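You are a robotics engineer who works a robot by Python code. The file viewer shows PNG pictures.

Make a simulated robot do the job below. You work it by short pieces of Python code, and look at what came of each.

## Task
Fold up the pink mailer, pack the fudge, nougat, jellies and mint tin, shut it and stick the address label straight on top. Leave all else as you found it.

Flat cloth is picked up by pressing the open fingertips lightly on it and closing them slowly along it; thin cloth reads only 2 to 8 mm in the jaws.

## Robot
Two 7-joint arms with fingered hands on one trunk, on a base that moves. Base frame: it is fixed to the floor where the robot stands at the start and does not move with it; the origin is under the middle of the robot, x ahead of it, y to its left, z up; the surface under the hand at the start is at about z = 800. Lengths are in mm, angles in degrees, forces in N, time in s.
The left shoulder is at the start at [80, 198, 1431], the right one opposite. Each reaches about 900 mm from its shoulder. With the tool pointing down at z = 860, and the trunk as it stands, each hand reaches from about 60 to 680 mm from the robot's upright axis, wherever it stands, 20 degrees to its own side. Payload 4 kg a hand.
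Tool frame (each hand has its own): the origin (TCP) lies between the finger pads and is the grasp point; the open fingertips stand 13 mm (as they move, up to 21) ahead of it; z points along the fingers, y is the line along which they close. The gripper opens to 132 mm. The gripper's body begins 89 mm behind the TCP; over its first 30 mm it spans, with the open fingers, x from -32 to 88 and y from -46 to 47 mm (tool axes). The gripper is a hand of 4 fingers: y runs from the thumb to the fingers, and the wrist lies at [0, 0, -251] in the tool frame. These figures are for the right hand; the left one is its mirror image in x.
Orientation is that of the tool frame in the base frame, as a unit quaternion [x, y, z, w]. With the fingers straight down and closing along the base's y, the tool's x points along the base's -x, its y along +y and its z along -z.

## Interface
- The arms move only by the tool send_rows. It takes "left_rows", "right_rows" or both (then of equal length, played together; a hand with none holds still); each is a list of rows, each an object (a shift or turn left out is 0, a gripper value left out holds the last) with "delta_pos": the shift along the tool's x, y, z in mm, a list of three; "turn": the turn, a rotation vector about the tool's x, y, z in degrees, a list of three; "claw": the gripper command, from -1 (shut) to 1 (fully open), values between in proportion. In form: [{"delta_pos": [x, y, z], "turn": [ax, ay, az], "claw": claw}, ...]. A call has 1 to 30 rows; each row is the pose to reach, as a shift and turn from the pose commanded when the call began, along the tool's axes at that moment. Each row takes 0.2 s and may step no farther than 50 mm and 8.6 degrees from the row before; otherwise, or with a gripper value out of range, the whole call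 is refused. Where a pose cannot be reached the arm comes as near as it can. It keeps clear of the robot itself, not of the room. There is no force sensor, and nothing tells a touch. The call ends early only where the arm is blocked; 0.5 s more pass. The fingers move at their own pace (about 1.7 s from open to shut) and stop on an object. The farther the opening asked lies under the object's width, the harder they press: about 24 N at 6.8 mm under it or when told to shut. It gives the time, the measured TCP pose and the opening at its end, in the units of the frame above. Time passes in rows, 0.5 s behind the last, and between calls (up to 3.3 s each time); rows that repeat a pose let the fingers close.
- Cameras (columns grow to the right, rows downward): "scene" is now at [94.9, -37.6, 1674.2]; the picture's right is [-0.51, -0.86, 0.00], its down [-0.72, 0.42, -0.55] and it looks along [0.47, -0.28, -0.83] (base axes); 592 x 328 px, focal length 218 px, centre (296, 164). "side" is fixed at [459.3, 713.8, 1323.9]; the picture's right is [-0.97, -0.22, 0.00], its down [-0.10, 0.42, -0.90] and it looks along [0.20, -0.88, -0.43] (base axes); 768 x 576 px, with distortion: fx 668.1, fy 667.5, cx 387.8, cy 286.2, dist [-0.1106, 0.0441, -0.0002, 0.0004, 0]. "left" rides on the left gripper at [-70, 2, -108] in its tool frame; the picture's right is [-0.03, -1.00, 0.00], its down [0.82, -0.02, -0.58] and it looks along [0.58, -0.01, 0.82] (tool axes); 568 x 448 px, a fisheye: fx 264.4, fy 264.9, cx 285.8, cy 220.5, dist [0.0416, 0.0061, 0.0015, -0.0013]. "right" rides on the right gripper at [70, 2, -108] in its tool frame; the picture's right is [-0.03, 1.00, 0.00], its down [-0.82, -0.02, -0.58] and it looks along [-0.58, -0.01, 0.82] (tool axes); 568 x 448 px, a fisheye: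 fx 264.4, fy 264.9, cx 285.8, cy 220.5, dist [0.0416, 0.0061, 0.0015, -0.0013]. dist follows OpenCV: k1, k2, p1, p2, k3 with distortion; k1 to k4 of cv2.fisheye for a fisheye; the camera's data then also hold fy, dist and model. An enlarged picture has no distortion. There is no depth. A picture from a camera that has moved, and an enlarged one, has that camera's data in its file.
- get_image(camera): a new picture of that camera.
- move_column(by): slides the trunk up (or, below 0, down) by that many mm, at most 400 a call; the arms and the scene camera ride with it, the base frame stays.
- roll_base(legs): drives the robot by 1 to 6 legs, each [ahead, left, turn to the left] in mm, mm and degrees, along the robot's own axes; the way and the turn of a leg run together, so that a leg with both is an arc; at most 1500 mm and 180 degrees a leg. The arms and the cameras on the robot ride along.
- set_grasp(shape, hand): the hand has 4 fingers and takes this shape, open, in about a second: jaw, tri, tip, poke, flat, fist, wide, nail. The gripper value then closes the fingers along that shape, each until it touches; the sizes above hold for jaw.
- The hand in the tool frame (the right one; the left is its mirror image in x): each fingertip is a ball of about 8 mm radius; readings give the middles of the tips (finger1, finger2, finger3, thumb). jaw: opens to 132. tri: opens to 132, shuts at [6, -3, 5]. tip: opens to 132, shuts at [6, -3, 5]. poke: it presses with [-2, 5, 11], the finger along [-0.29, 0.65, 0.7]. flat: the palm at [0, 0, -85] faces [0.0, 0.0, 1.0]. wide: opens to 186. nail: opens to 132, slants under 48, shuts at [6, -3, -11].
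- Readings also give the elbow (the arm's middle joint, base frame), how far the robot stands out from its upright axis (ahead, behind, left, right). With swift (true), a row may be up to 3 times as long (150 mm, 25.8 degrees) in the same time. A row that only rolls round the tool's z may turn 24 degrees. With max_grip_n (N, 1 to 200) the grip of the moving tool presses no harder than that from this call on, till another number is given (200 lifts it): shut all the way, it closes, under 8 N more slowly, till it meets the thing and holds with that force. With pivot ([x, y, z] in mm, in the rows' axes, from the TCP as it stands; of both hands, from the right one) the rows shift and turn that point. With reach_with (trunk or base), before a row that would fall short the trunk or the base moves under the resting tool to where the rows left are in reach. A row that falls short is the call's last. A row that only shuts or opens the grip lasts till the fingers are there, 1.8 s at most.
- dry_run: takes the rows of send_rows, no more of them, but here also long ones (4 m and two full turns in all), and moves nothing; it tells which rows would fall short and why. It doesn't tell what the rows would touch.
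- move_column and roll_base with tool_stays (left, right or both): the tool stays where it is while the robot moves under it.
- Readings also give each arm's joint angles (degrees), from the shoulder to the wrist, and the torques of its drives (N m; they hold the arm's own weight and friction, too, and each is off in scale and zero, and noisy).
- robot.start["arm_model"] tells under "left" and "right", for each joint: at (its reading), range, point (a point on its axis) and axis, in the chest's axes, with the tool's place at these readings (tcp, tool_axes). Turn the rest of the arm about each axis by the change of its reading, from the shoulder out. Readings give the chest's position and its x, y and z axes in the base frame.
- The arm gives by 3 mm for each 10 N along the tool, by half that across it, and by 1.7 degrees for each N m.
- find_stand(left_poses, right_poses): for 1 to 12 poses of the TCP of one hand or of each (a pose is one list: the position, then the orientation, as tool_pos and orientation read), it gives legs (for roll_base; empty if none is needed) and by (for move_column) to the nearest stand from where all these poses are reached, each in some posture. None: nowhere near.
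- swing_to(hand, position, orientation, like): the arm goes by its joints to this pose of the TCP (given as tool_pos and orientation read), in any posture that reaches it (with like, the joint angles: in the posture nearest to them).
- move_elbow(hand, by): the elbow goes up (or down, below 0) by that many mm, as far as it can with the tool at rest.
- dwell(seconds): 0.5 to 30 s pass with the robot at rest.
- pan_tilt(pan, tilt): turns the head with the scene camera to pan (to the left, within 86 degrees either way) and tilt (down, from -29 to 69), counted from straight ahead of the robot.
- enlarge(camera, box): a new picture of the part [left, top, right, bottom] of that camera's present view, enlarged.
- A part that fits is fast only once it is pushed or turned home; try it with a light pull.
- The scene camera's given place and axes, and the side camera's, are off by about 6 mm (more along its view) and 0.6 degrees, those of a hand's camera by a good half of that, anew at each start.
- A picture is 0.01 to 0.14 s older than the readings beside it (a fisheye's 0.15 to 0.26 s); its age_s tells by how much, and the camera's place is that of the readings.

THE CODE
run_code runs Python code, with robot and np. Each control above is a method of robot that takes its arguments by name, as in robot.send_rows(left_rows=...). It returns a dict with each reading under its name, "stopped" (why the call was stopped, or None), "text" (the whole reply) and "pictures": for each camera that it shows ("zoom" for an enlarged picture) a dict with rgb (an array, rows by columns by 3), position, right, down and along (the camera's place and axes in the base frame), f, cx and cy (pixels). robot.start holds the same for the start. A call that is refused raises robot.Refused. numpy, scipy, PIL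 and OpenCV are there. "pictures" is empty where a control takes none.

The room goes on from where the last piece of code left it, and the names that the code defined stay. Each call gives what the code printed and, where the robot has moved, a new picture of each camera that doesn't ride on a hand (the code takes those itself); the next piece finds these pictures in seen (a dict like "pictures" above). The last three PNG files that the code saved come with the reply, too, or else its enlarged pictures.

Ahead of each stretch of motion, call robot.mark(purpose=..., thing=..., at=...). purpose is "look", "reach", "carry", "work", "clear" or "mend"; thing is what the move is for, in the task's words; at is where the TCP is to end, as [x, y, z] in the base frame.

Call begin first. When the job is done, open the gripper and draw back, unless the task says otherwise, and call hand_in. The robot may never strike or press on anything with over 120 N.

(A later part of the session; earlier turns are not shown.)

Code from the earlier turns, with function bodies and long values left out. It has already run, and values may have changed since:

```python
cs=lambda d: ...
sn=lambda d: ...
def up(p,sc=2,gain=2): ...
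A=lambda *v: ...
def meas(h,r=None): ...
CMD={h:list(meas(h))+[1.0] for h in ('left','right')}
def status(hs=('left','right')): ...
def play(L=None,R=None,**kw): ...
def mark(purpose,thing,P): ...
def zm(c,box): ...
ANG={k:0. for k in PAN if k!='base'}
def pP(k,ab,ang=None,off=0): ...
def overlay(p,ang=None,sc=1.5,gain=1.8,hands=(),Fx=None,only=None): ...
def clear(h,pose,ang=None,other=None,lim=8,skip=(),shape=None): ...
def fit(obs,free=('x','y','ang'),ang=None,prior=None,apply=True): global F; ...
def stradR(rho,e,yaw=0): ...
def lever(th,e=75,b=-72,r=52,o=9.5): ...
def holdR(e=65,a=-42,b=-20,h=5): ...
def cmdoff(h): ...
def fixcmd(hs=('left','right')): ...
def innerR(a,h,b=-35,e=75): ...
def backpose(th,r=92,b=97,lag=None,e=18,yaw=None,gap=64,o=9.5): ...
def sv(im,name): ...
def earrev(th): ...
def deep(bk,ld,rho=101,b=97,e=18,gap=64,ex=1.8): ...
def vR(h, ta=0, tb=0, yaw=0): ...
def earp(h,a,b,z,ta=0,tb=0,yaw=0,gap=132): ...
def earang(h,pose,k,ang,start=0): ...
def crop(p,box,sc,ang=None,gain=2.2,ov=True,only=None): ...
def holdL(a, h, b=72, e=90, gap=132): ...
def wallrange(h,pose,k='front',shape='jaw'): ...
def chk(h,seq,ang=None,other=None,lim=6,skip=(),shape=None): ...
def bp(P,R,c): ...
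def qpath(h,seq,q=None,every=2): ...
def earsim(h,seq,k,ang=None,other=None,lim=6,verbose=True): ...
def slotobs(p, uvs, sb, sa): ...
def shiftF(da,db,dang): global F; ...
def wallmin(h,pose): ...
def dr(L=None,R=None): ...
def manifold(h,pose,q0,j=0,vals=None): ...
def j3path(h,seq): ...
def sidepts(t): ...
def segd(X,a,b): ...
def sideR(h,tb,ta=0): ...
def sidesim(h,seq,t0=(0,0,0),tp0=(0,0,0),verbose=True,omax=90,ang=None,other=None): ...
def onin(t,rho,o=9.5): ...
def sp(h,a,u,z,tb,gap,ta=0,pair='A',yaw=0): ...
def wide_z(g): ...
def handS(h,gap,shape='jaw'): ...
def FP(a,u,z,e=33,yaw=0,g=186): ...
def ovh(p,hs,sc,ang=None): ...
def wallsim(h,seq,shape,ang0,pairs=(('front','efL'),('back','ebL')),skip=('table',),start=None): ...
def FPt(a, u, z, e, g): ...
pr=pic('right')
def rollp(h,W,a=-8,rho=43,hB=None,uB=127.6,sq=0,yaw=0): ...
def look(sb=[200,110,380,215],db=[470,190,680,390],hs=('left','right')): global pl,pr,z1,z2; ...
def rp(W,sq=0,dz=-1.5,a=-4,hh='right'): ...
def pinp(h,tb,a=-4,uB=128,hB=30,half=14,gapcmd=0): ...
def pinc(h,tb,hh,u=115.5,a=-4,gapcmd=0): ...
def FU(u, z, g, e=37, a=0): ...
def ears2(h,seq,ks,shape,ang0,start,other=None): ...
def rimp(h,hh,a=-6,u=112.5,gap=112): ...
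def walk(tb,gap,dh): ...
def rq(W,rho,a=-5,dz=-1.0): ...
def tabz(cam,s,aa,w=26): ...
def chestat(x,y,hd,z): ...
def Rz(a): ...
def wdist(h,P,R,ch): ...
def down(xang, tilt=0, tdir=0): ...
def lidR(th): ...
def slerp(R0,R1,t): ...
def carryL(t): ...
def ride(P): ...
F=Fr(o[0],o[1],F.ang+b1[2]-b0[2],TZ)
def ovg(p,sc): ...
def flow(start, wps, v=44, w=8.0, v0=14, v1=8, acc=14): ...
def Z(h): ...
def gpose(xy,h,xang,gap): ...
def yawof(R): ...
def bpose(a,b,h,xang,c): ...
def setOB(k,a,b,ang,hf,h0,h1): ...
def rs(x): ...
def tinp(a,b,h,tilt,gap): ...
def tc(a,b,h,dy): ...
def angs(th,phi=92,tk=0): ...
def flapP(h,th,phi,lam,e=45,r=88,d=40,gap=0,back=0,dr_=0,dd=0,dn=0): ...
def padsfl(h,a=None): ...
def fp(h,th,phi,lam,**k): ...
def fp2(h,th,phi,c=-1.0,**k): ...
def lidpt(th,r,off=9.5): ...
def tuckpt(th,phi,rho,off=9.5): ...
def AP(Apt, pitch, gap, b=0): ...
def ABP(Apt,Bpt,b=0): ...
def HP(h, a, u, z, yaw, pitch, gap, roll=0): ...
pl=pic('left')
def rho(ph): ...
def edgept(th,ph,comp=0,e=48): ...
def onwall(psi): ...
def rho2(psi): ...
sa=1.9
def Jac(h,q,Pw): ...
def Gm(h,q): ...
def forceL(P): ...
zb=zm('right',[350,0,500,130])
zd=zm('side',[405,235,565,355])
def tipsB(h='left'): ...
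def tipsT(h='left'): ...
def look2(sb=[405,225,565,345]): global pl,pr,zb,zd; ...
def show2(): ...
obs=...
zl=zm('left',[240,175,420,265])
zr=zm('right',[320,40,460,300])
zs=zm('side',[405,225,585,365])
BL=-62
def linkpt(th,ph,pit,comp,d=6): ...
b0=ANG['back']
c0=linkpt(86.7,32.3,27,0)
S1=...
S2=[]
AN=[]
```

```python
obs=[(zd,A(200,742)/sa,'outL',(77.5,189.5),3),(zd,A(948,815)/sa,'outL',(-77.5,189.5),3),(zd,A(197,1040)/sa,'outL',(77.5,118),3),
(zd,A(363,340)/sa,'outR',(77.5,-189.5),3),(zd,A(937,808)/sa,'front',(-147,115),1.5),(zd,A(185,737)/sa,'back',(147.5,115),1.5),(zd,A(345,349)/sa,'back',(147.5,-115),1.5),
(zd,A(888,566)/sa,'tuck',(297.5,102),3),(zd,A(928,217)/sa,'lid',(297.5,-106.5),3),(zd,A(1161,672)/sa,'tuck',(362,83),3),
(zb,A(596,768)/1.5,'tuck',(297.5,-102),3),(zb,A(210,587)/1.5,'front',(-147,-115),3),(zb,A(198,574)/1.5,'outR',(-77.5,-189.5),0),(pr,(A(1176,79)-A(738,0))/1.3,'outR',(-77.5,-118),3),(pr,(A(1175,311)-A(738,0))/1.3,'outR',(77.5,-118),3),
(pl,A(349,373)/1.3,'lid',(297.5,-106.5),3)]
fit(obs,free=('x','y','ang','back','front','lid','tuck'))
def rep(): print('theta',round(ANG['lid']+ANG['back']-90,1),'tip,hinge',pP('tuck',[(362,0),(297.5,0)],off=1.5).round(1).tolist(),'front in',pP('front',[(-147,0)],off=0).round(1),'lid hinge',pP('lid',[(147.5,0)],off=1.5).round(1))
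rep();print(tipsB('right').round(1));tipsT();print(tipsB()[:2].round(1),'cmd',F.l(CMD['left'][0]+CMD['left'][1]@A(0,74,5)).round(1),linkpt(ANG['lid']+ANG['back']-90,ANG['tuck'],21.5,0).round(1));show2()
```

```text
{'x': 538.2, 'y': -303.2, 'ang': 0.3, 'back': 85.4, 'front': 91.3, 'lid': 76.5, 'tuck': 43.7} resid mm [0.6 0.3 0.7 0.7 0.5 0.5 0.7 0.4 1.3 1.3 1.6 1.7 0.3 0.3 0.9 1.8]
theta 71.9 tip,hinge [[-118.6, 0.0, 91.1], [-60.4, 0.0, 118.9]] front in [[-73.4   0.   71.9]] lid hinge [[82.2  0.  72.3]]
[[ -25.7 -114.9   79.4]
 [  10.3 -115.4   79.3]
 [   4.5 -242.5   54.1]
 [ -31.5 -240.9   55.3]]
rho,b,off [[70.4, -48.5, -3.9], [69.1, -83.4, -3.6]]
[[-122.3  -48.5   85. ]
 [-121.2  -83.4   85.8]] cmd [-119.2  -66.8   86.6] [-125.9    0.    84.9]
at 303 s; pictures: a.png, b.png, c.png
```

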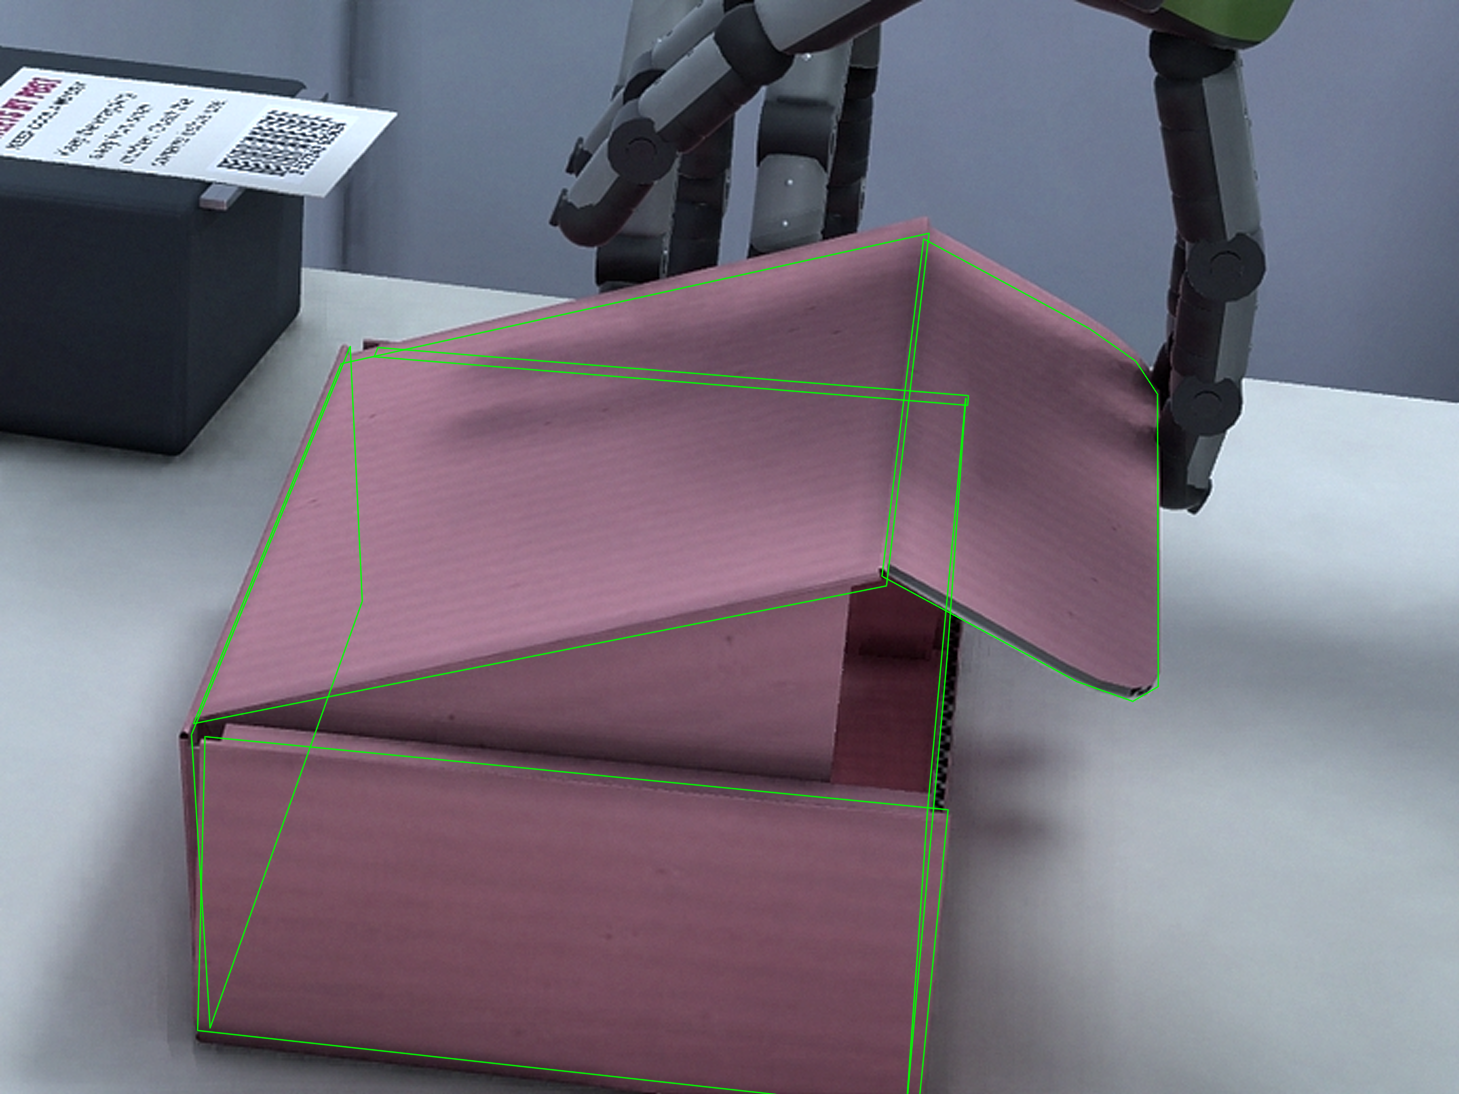

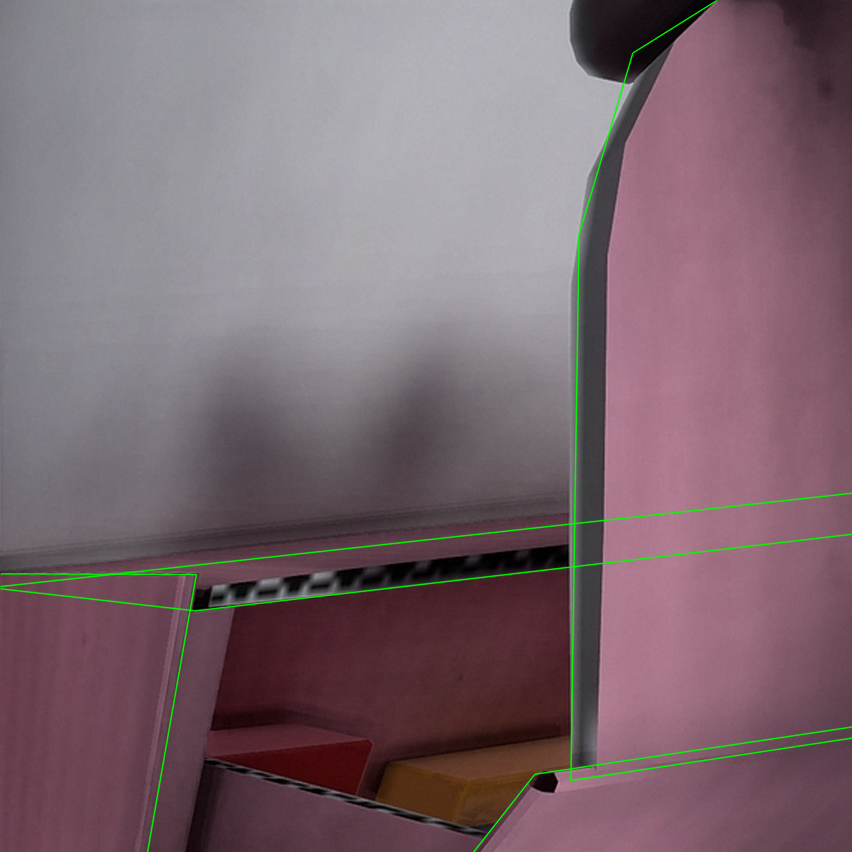

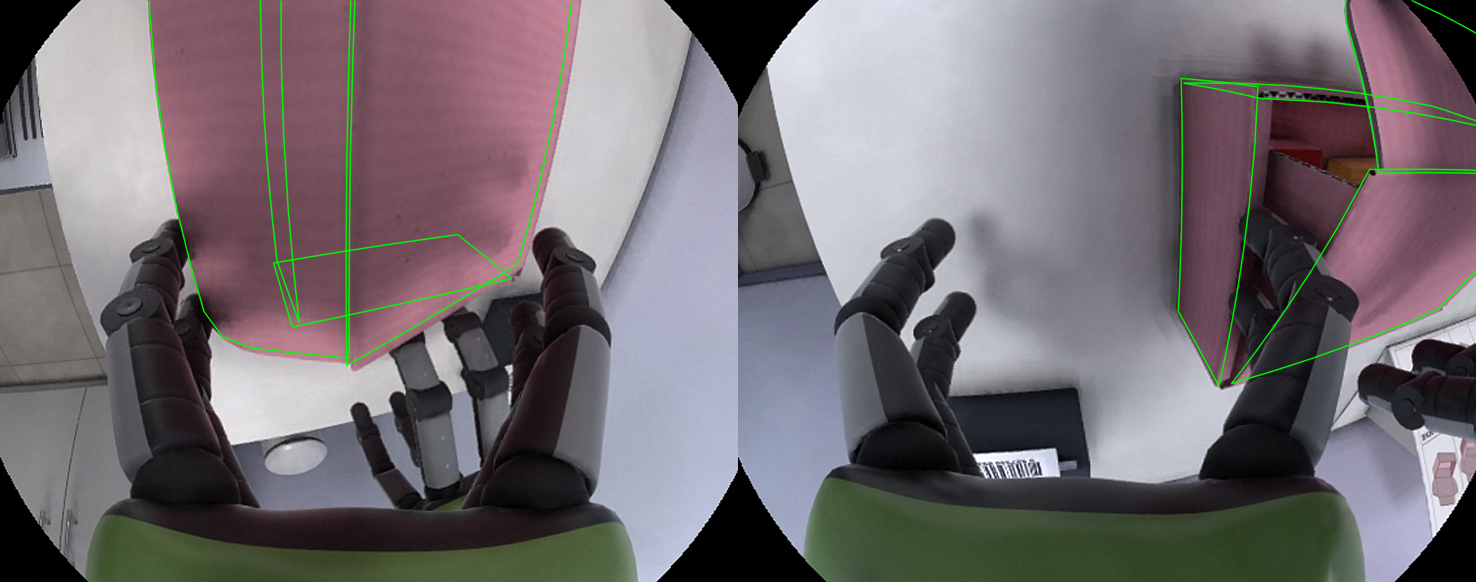

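```python
BL=-65;S2=[];AN=[]
for th,ph,pit,cp in [(66,51,19,7.5),(61,61,16.5,9),(57.5,72,14.5,10),(55.8,83,13.5,10.5),(55,92,12.5,10.5),(54.6,99,12,10.5)]:
    B=linkpt(th,ph,pit,cp);S2.append(AP(B,pit,132,BL));AN.append(angs(th,89,ph))
    print(B.round(1),clear('left',S2[-1],AN[-1],other=meas('right')+(CMD['right'][2],),lim=12,skip=('tuck',)))
mark('work','mailer (fold the tuck flap past square)',S2[-1][0])
ok=play(S2);status();ANG.update(AN[-1]);forceL(F.w(A(-72,-65,100)));tipsT();look2([405,185,585,335])
```

```text
[-112.6    0.    96.9] {}
[-103.     0.   103.3] {}
[-92.8   0.  104.1] {}
[-82.9   0.  100.3] {}
[-74.5   0.   96.6] {}
[-67.6   0.   93.8] {'lid': (9.3, '+p')}
NOTE ["left joints allow a turn about the tool's z of: [70.0, -280.0]"]
left tcp [  2.4 -64.7 115.2] err [-1.3  0.3  1.2] rot err [0.2 0.2 0.1] gap 131.6 q [-34.8, 3.2, 59.9, 39.7, 30.5, -115.5, -100.0]
    tips [[-66.7, -46.2, 94.1], [-67.1, -83.0, 94.6], [75.7, -82.5, 126.4], [76.1, -45.1, 124.5]] 
    tool [[-18.5, 72.0, 6.6], [18.3, 72.3, 5.9], [17.9, -74.0, 3.9], [-19.5, -74.0, 6.0]] tq [1.03, 13.48, 19.28, 6.19, -0.41, 0.19, -0.05]
right tcp [  -8.6 -177.4   71.8] err [ 5.  -0.1 11.8] rot err [ 2.8 -0.4  0.4] gap 111.6 q [4.1, 3.4, 38.7, 63.4, 62.1, -135.8, -45.2]
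    tips [[-23.5, -112.4, 78.6], [12.7, -114.7, 78.8], [6.9, -239.9, 53.0], [-29.1, -238.4, 54.2]] 
    tool [[18.1, 64.3, 5.3], [-18.2, 63.9, 5.1], [-18.5, -64.1, 7.0], [17.5, -64.1, 5.6]] tq [-0.54, 3.1, 1.38, -0.2, -2.58, -0.96, 0.11]
clock 304.9 chest [29.8, -229.0, 1339.7]
L force on box [ 3.4 -0.3  0.4] res [-0.26  0.15 -0.47  0.15 -0.11 -0.04  0.09]
rho,b,off [[70.1, -46.2, -5.1], [69.8, -83.0, -4.5]]
at 305 s; pictures: scene, side, a.png, b.png, c.png
```

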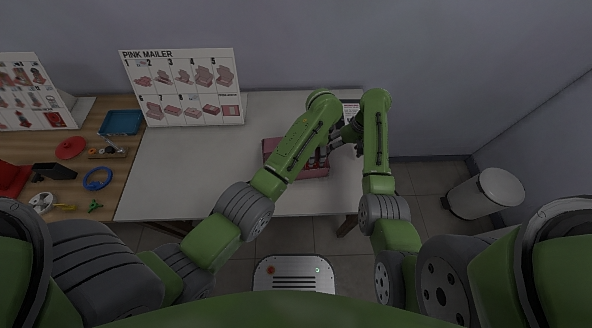

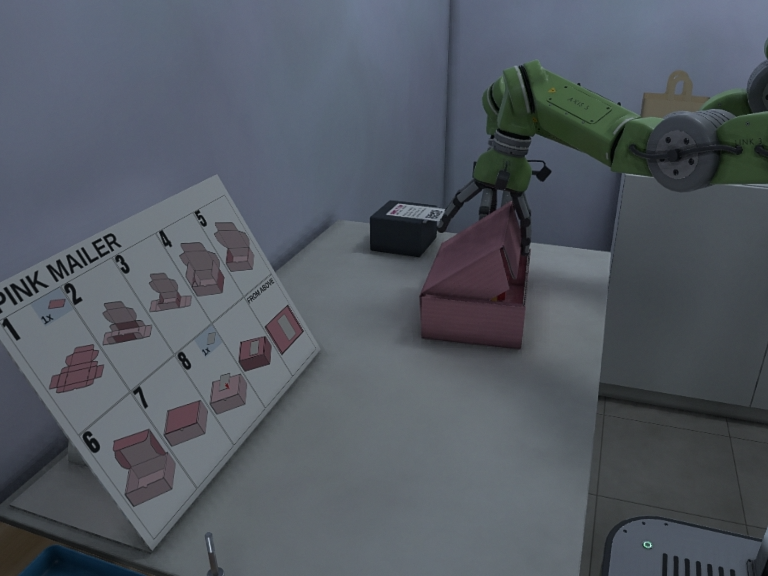

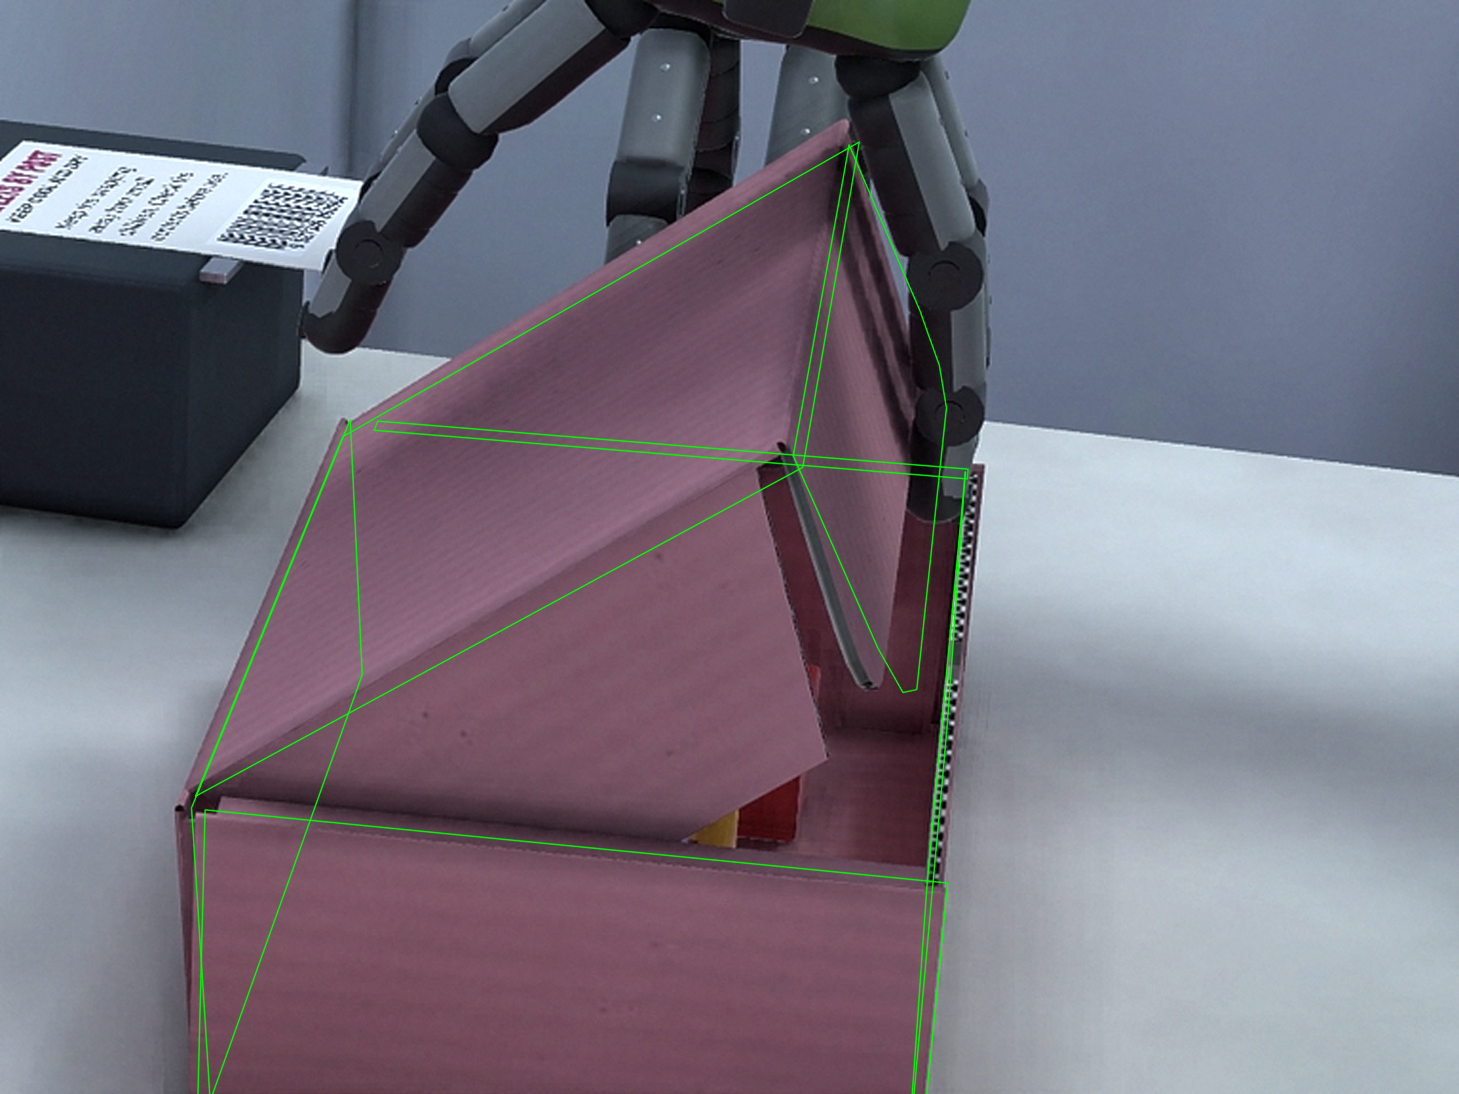

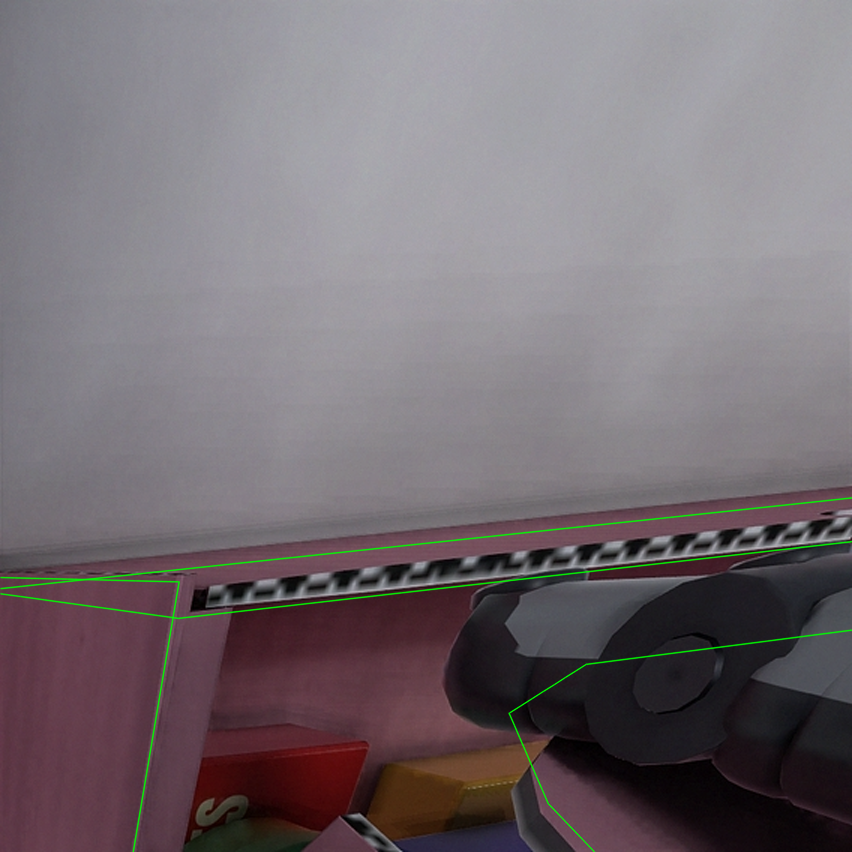

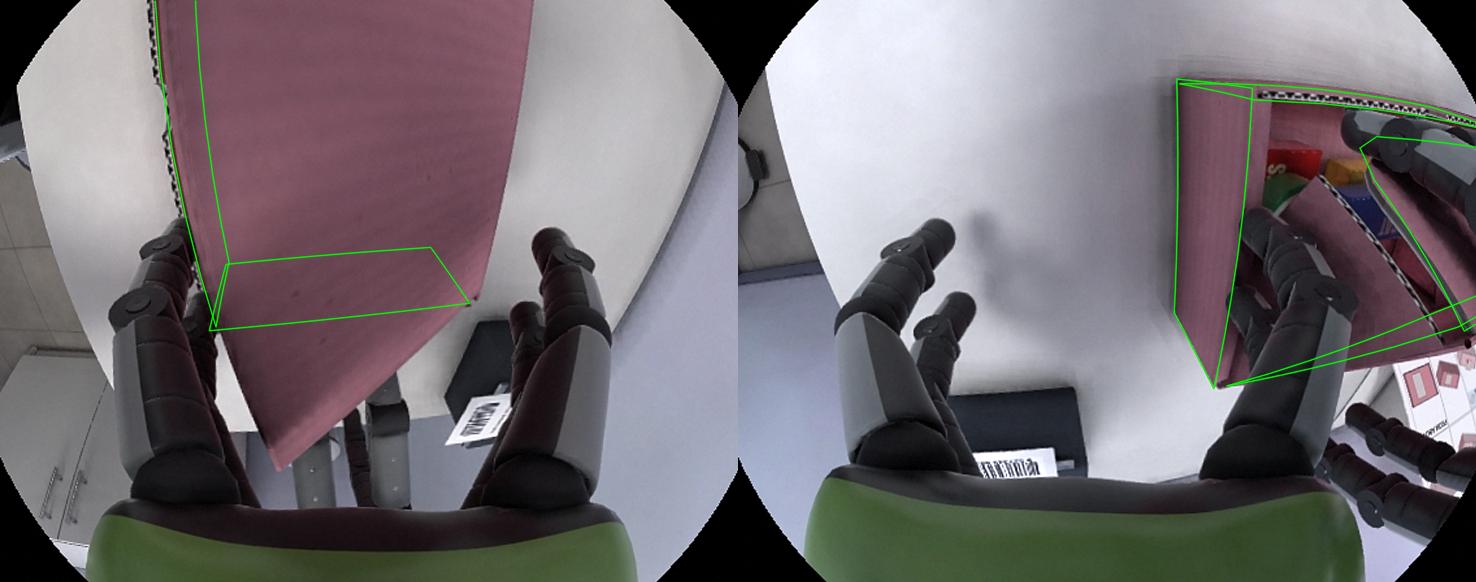

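```python
obs=[(zd,A(197,815)/sa,'outL',(77.5,189.5),3),(zd,A(946,886)/sa,'outL',(-77.5,189.5),3),(zd,A(984,465)/sa,'outR',(-77.5,-189.5),1.5),
(zd,A(935,881)/sa,'front',(-147,115),1.5),(zd,A(179,808)/sa,'back',(147.5,115),1.5),(zd,A(343,421)/sa,'back',(147.5,-115),1.5),
(zd,A(782,445)/sa,'tuck',(297.5,102),1.5),(zd,A(846,121)/sa,'lid',(297.5,-106.5),3),(zd,A(884,675)/sa,'tuck',(362,83),3),(zd,A(827,757)/sa,'flL',(269,168.5),3),
(zb,A(207,587)/1.5,'front',(-147,-115),3),(zb,A(196,574)/1.5,'outR',(-77.5,-189.5),0),(pr,(A(1177,80)-A(738,0))/1.3,'outR',(-77.5,-118),3),(pr,(A(1175,311)-A(738,0))/1.3,'outR',(77.5,-118),3),
(pl,A(279,471)/1.3,'lid',(297.5,-106.5),3)]
fit(obs,free=('x','y','ang','back','front','lid','tuck'));rep();tipsT();print(tipsB('right')[:2].round(1))
H=pP('tuck',[(297.5,0)],off=1.5)[0]
SL=[AP(A(a,0,z),p,132,-64) for a,z,p in [(-73,96,12),(-82,101,11.5),(-91,108,11),(-98,116,10.5)]]
mark('work','mailer (ease off the tuck flap\'s edge)',SL[-1][0])
ok=play(SL);status();ANG.update(tuck=80);forceL(F.w(A(-90,-65,120)));look2([405,185,585,335])
```

```text
{'x': 538.3, 'y': -301.0, 'ang': 0.0, 'back': 85.2, 'front': 91.2, 'lid': 57.5, 'tuck': 106.4} resid mm [1.  1.9 0.9 1.6 0.7 0.5 1.4 1.1 1.3 0.8 0.9 0.4 1.1 2.1 1.2]
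theta 52.8 tip,hinge [[-60.0, 0.0, 102.7], [-37.1, 0.0, 163.0]] front in [[-73.5   0.   72. ]] lid hinge [[82.4  0.  72.3]]
rho,b,off [[74.9, -48.6, 3.1], [74.5, -85.4, 3.5]]
[[ -23.1 -114.7   78.6]
 [  13.1 -116.7   78.8]]
NOTE ["left joints allow a turn about the tool's z of: [80.0, -270.0]"]
left tcp [-25.6 -65.4 135.5] err [ 0.5 -1.4  1.1] rot err [ 0.1  0.2 -0. ] gap 131.3 q [-36.5, -2.9, 67.4, 41.7, 34.9, -122.3, -95.1]
    tips [[-95.6, -47.2, 117.3], [-97.3, -83.8, 116.6], [47.9, -83.3, 144.9], [48.2, -45.9, 142.9]] 
    tool [[-18.2, 72.1, 5.4], [18.4, 73.9, 5.7], [17.9, -74.0, 3.9], [-19.5, -74.0, 6.0]] tq [0.76, 12.16, 17.47, 5.23, -0.07, -0.21, -0.03]
right tcp [  -7.8 -179.6   72.1] err [ 5.1 -0.1 12.1] rot err [ 2.8 -0.5  0.2] gap 112.0 q [4.1, 3.4, 38.7, 63.5, 62.1, -135.8, -45.2]
    tips [[-22.7, -114.6, 78.8], [13.5, -116.8, 79.2], [7.8, -242.1, 53.3], [-28.2, -240.6, 54.5]] 
    tool [[18.1, 64.3, 5.3], [-18.2, 63.9, 5.1], [-18.5, -64.1, 7.0], [17.5, -64.1, 5.6]] tq [-0.32, 1.99, 1.45, -0.41, -2.43, -0.94, 0.11]
clock 306.3 chest [29.7, -229.0, 1339.7]
L force on box [ 1.2  0.5 -0.6] res [-0.45 -0.79  0.26  0.24 -0.22  0.02  0.01]
at 306 s; pictures: scene, side, a.png, b.png, c.png
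```

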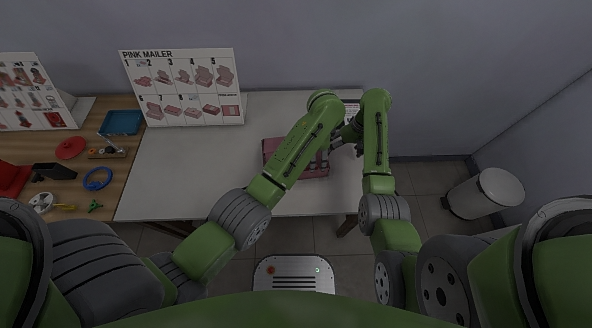

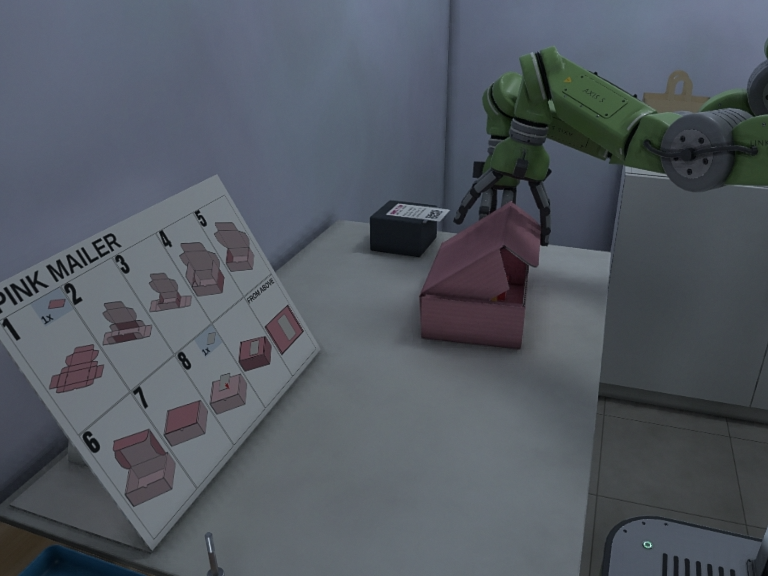

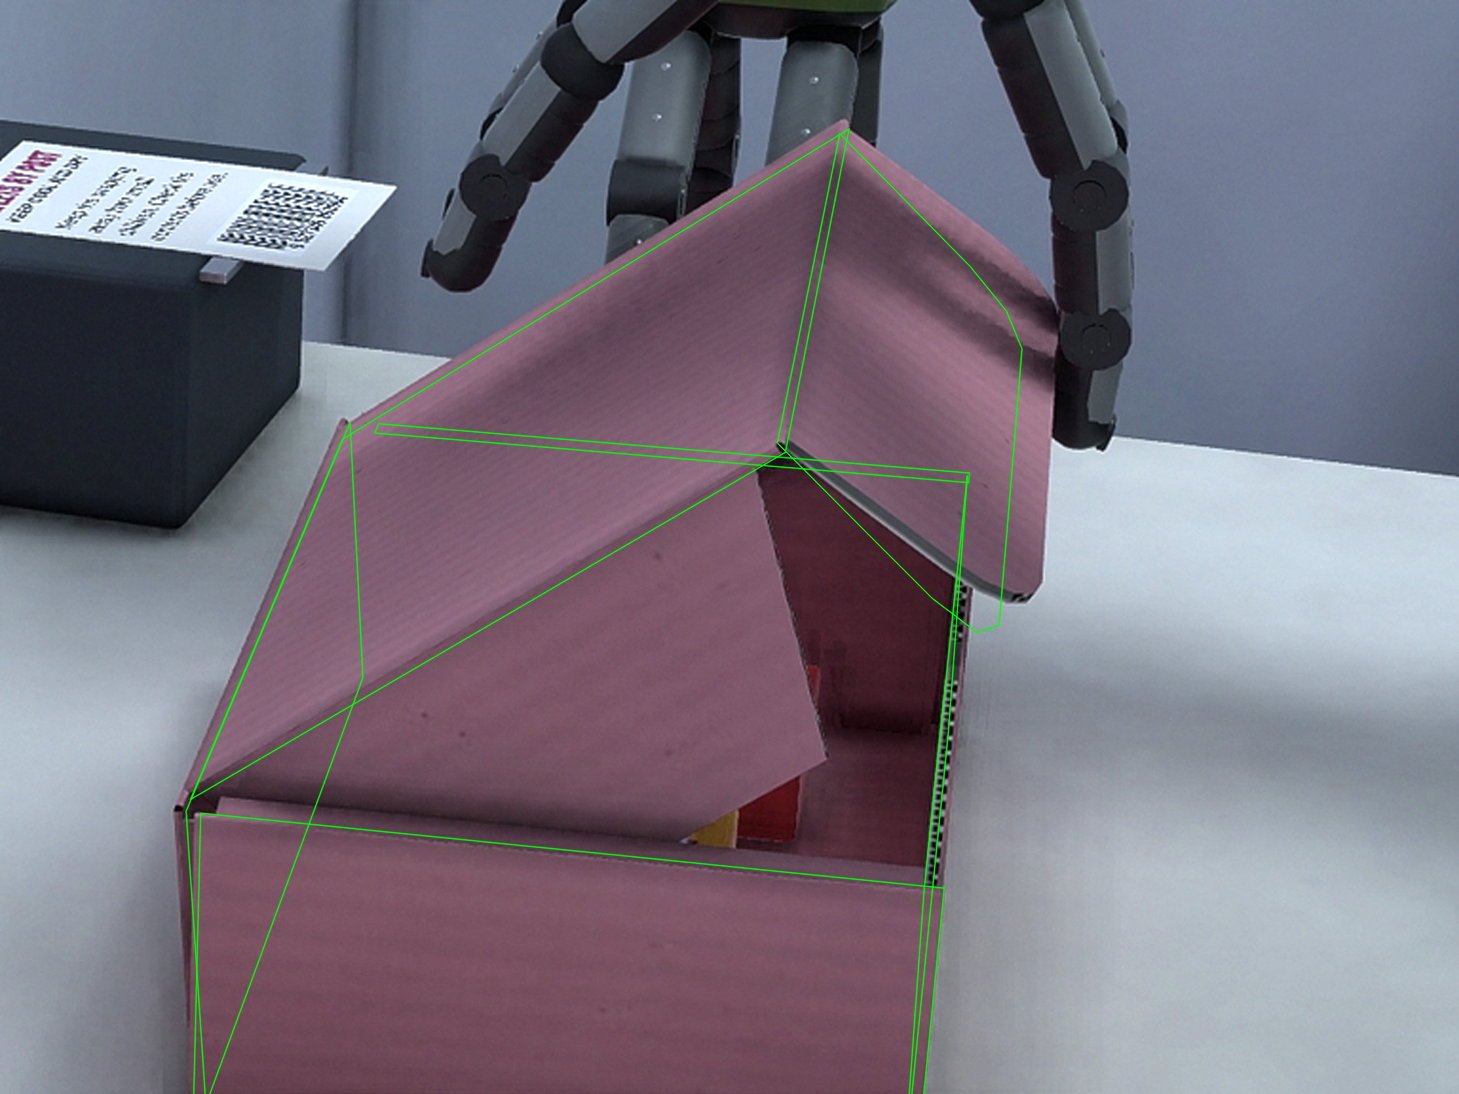

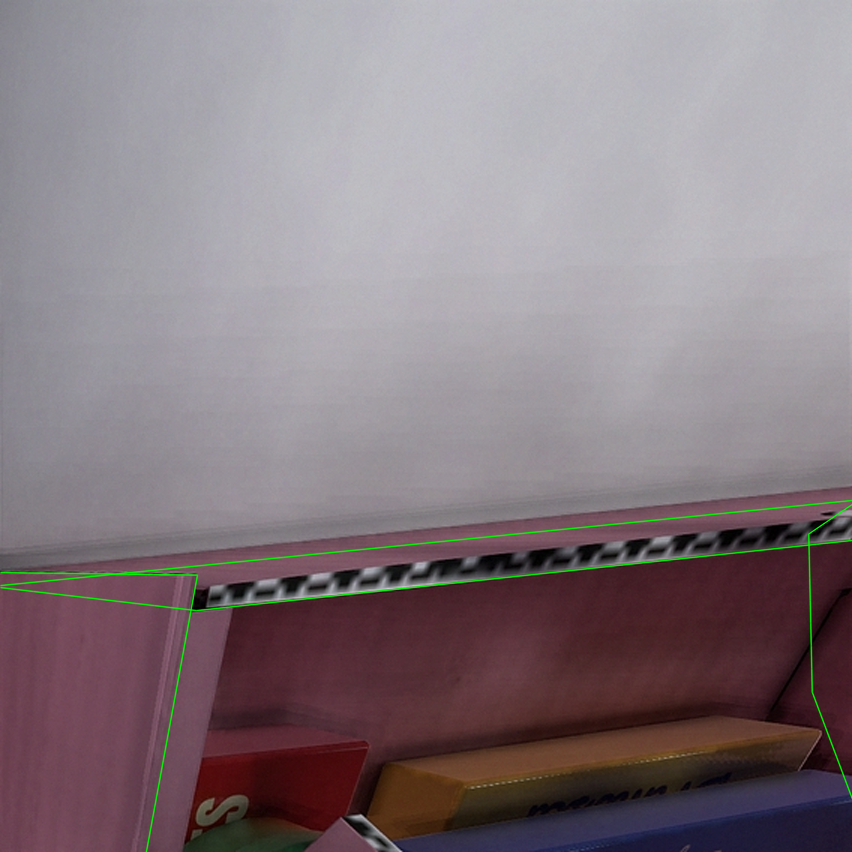

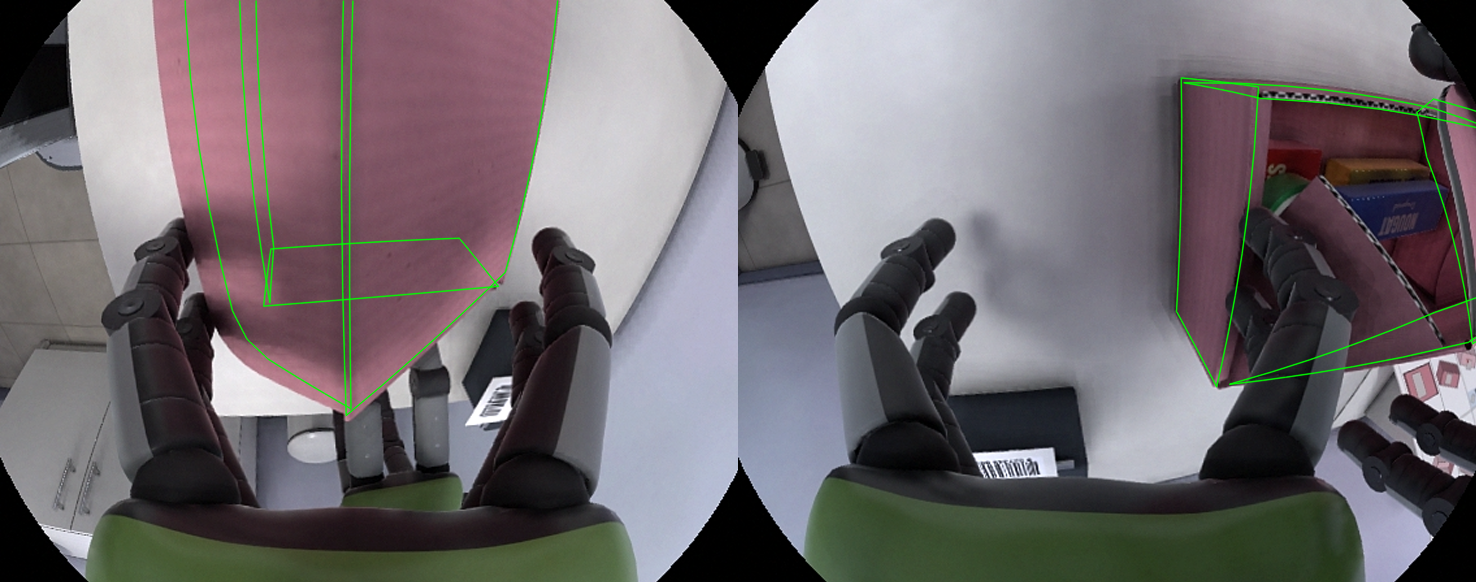

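```python
BL=-55
S1=[AP(A(a,0,z),p,132,b) for a,z,p,b in [(-106,122,10,-63),(-113,136,9,-61),(-111,152,8.5,-59),(-99,162,8,-57),(-86,161,8,-55)]]
S2=[];AN=[]
for th,psi,r,pit,g,df in [(53,112,43,8,132,0),(53,124,42.3,9.5,121,1),(53.5,137,41.5,12,108,1.5),(55,149,40.8,14.5,96,2),(58,159,40.2,17,86,2.5),(61,165.5,39.7,19,79,2.5),(63.5,169,39.5,20,79,2.5)]:
    B=tuckpt(th,psi-th,r,off=8.8);p=AP(B+A(df,0,0),pit,g,BL);S2.append(p);AN.append(angs(th,89,psi-th))
    print(B.round(1),tuckpt(th,psi-th,64.5,0).round(1),F.l(p[0]+p[1]@A(0,-(g/2+8),5)).round(1),clear('left',p,AN[-1],other=meas('right')+(CMD['right'][2],),lim=14,skip=('tuck',)))
chk('left',S1,angs(53,89,54),lim=6);qpath('left',S1+S2);print(dr(S1+S2))
```

```text
[-80.6   0.  154.6] [-97.2   0.  138.4] [ 66.  -55.  175.2] {}
[-77.4   0.  146.2] [-90.9   0.  126.5] [ 58.7 -55.  168.8] {}
[-72.9   0.  137.1] [-82.2   0.  114.3] [ 49.9 -55.  162.9] {}
[-69.    0.  127.9] [-73.7   0.  103. ] [ 41.4 -55.  155.9] {}
[-67.4   0.  117.4] [-67.9   0.   91.5] [ 32.6 -55.  147.2] {}
[-67.3   0.  108.7] [-65.    0.   82.5] [ 25.1 -55.  139.7] {}
[-68.    0.  102.1] [-64.2   0.   75.9] [ 23.7 -55.  134.6] {}
0 [-34. -63. 140.] {'tuck': (-1.8, '+d')}
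1 [-41. -61. 153.] {'tuck': (5.1, '+d')}
2 [-39. -59. 168.] {'tuck': (5.4, '+tip')}
4 [-13. -55. 176.] {'tuck': (3.2, '+tip')}
left q min [ -39.  -11.   65.   37.   23. -130.  -99.] max [ -34.    1.   74.   52.   42. -113.  -91.] end [ -39.  -11.   65.   52.   23. -113.  -99.] worst 0.0
every row is in reach
at 306 s; pictures: scene, side
```

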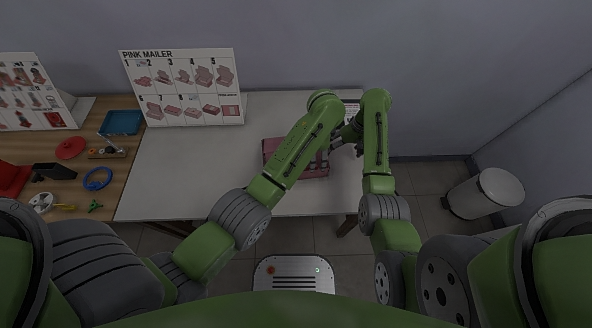

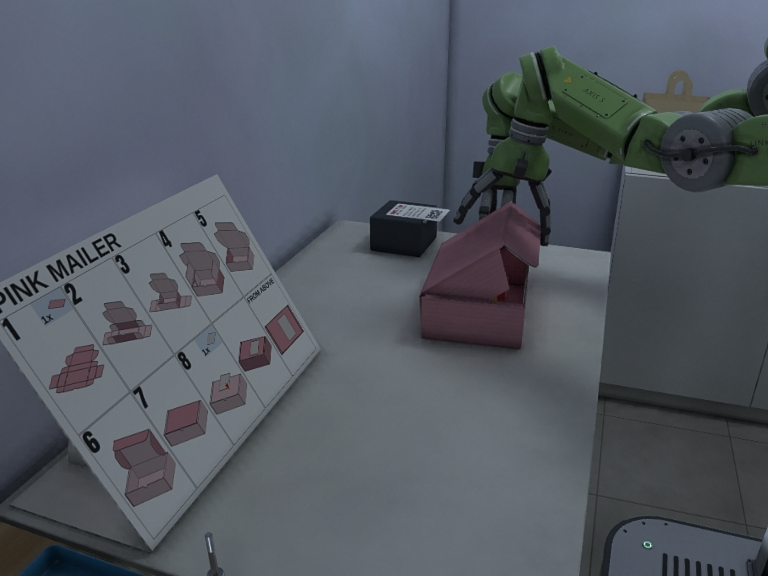

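```python
S2=[];AN=[]
for th,psi,r,pit,g,df in [(53,112,43.5,8,132,0),(53,124,42.5,8,121,1),(53.5,137,41.5,8,108,1.5),(55,149,40.7,8,96,2),(58,159,40.1,8.5,85,2.5),(61,165.5,39.7,9.5,76,2.5),(63.5,169,39.5,11.5,70,2.5)]:
    B=tuckpt(th,psi-th,r,off=8.8);p=AP(B+A(df,0,0),pit,g,BL);S2.append(p);AN.append(angs(th,89,psi-th))
    print(B.round(1),F.l(p[0]+p[1]@A(0,-(g/2+8),5)).round(1),clear('left',p,AN[-1],other=meas('right')+(CMD['right'][2],),lim=14,skip=('tuck',)))
mark('work','mailer (guide the tuck flap inside the front wall)',S2[-1][0])
ok=play(S1+S2);status();ANG.update(AN[-1]);forceL(F.w(A(-60,-55,100)));tipsT();look2([405,195,585,345])
```

```text
[-81.    0.  154.4] [ 65.5 -55.  175. ] {}
[-77.6   0.  146.1] [ 59.1 -55.  165.1] {}
[-72.9   0.  137.1] [ 51.4 -55.  154.4] {}
[-69.    0.  127.9] [ 43.9 -55.  143.5] {}
[-67.4   0.  117.5] [ 35.  -55.  132.4] {}
[-67.3   0.  108.7] [ 26.  -55.  123.9] {'lid': (8.3, '-tip')}
[-68.    0.  102.1] [ 18.7 -55.  119.2] {'lid': (4.1, '-tip')}
NOTE ["left joints allow a turn about the tool's z of: [80.0, -270.0]"]
left tcp [-28.4 -54.5 115.5] err [-4.1  0.5 -0.1] rot err [0.2 0.3 0. ] gap 82.3 q [-35.9, -5.6, 65.8, 44.1, 32.4, -118.6, -97.6]
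    tips [[-74.2, -36.1, 100.5], [-73.7, -72.4, 101.8], [15.6, -72.8, 118.7], [19.7, -36.2, 119.1]] 
    tool [[-18.3, 47.8, 5.9], [17.9, 47.1, 4.6], [18.3, -43.8, 5.4], [-18.3, -47.9, 5.9]] tq [1.31, 11.84, 18.42, 6.06, -0.44, 0.05, -0.03]
right tcp [  -8.  -179.7   72.1] err [ 4.9 -0.2 12.1] rot err [ 2.8 -0.6  0.4] gap 111.9 q [4.1, 3.3, 38.7, 63.7, 61.9, -135.6, -45.3]
    tips [[-23.2, -114.8, 78.8], [13.0, -116.9, 79.2], [7.9, -242.1, 53.4], [-28.1, -240.8, 54.4]] 
    tool [[18.1, 64.3, 5.3], [-18.2, 63.9, 5.1], [-18.5, -64.1, 7.0], [17.5, -64.1, 5.6]] tq [-0.2, 2.35, 1.46, -0.69, -2.29, -1.16, 0.15]
clock 309.2 chest [30.1, -229.4, 1339.5]
L force on box [ 3.6 -0.  -0.3] res [-0.41  0.09 -0.13 -0.01 -0.18 -0.01  0.05]
rho,b,off [[42.3, -36.1, 14.5], [40.9, -72.4, 14.4]]
at 309 s; pictures: scene, side, a.png, b.png, c.png
```

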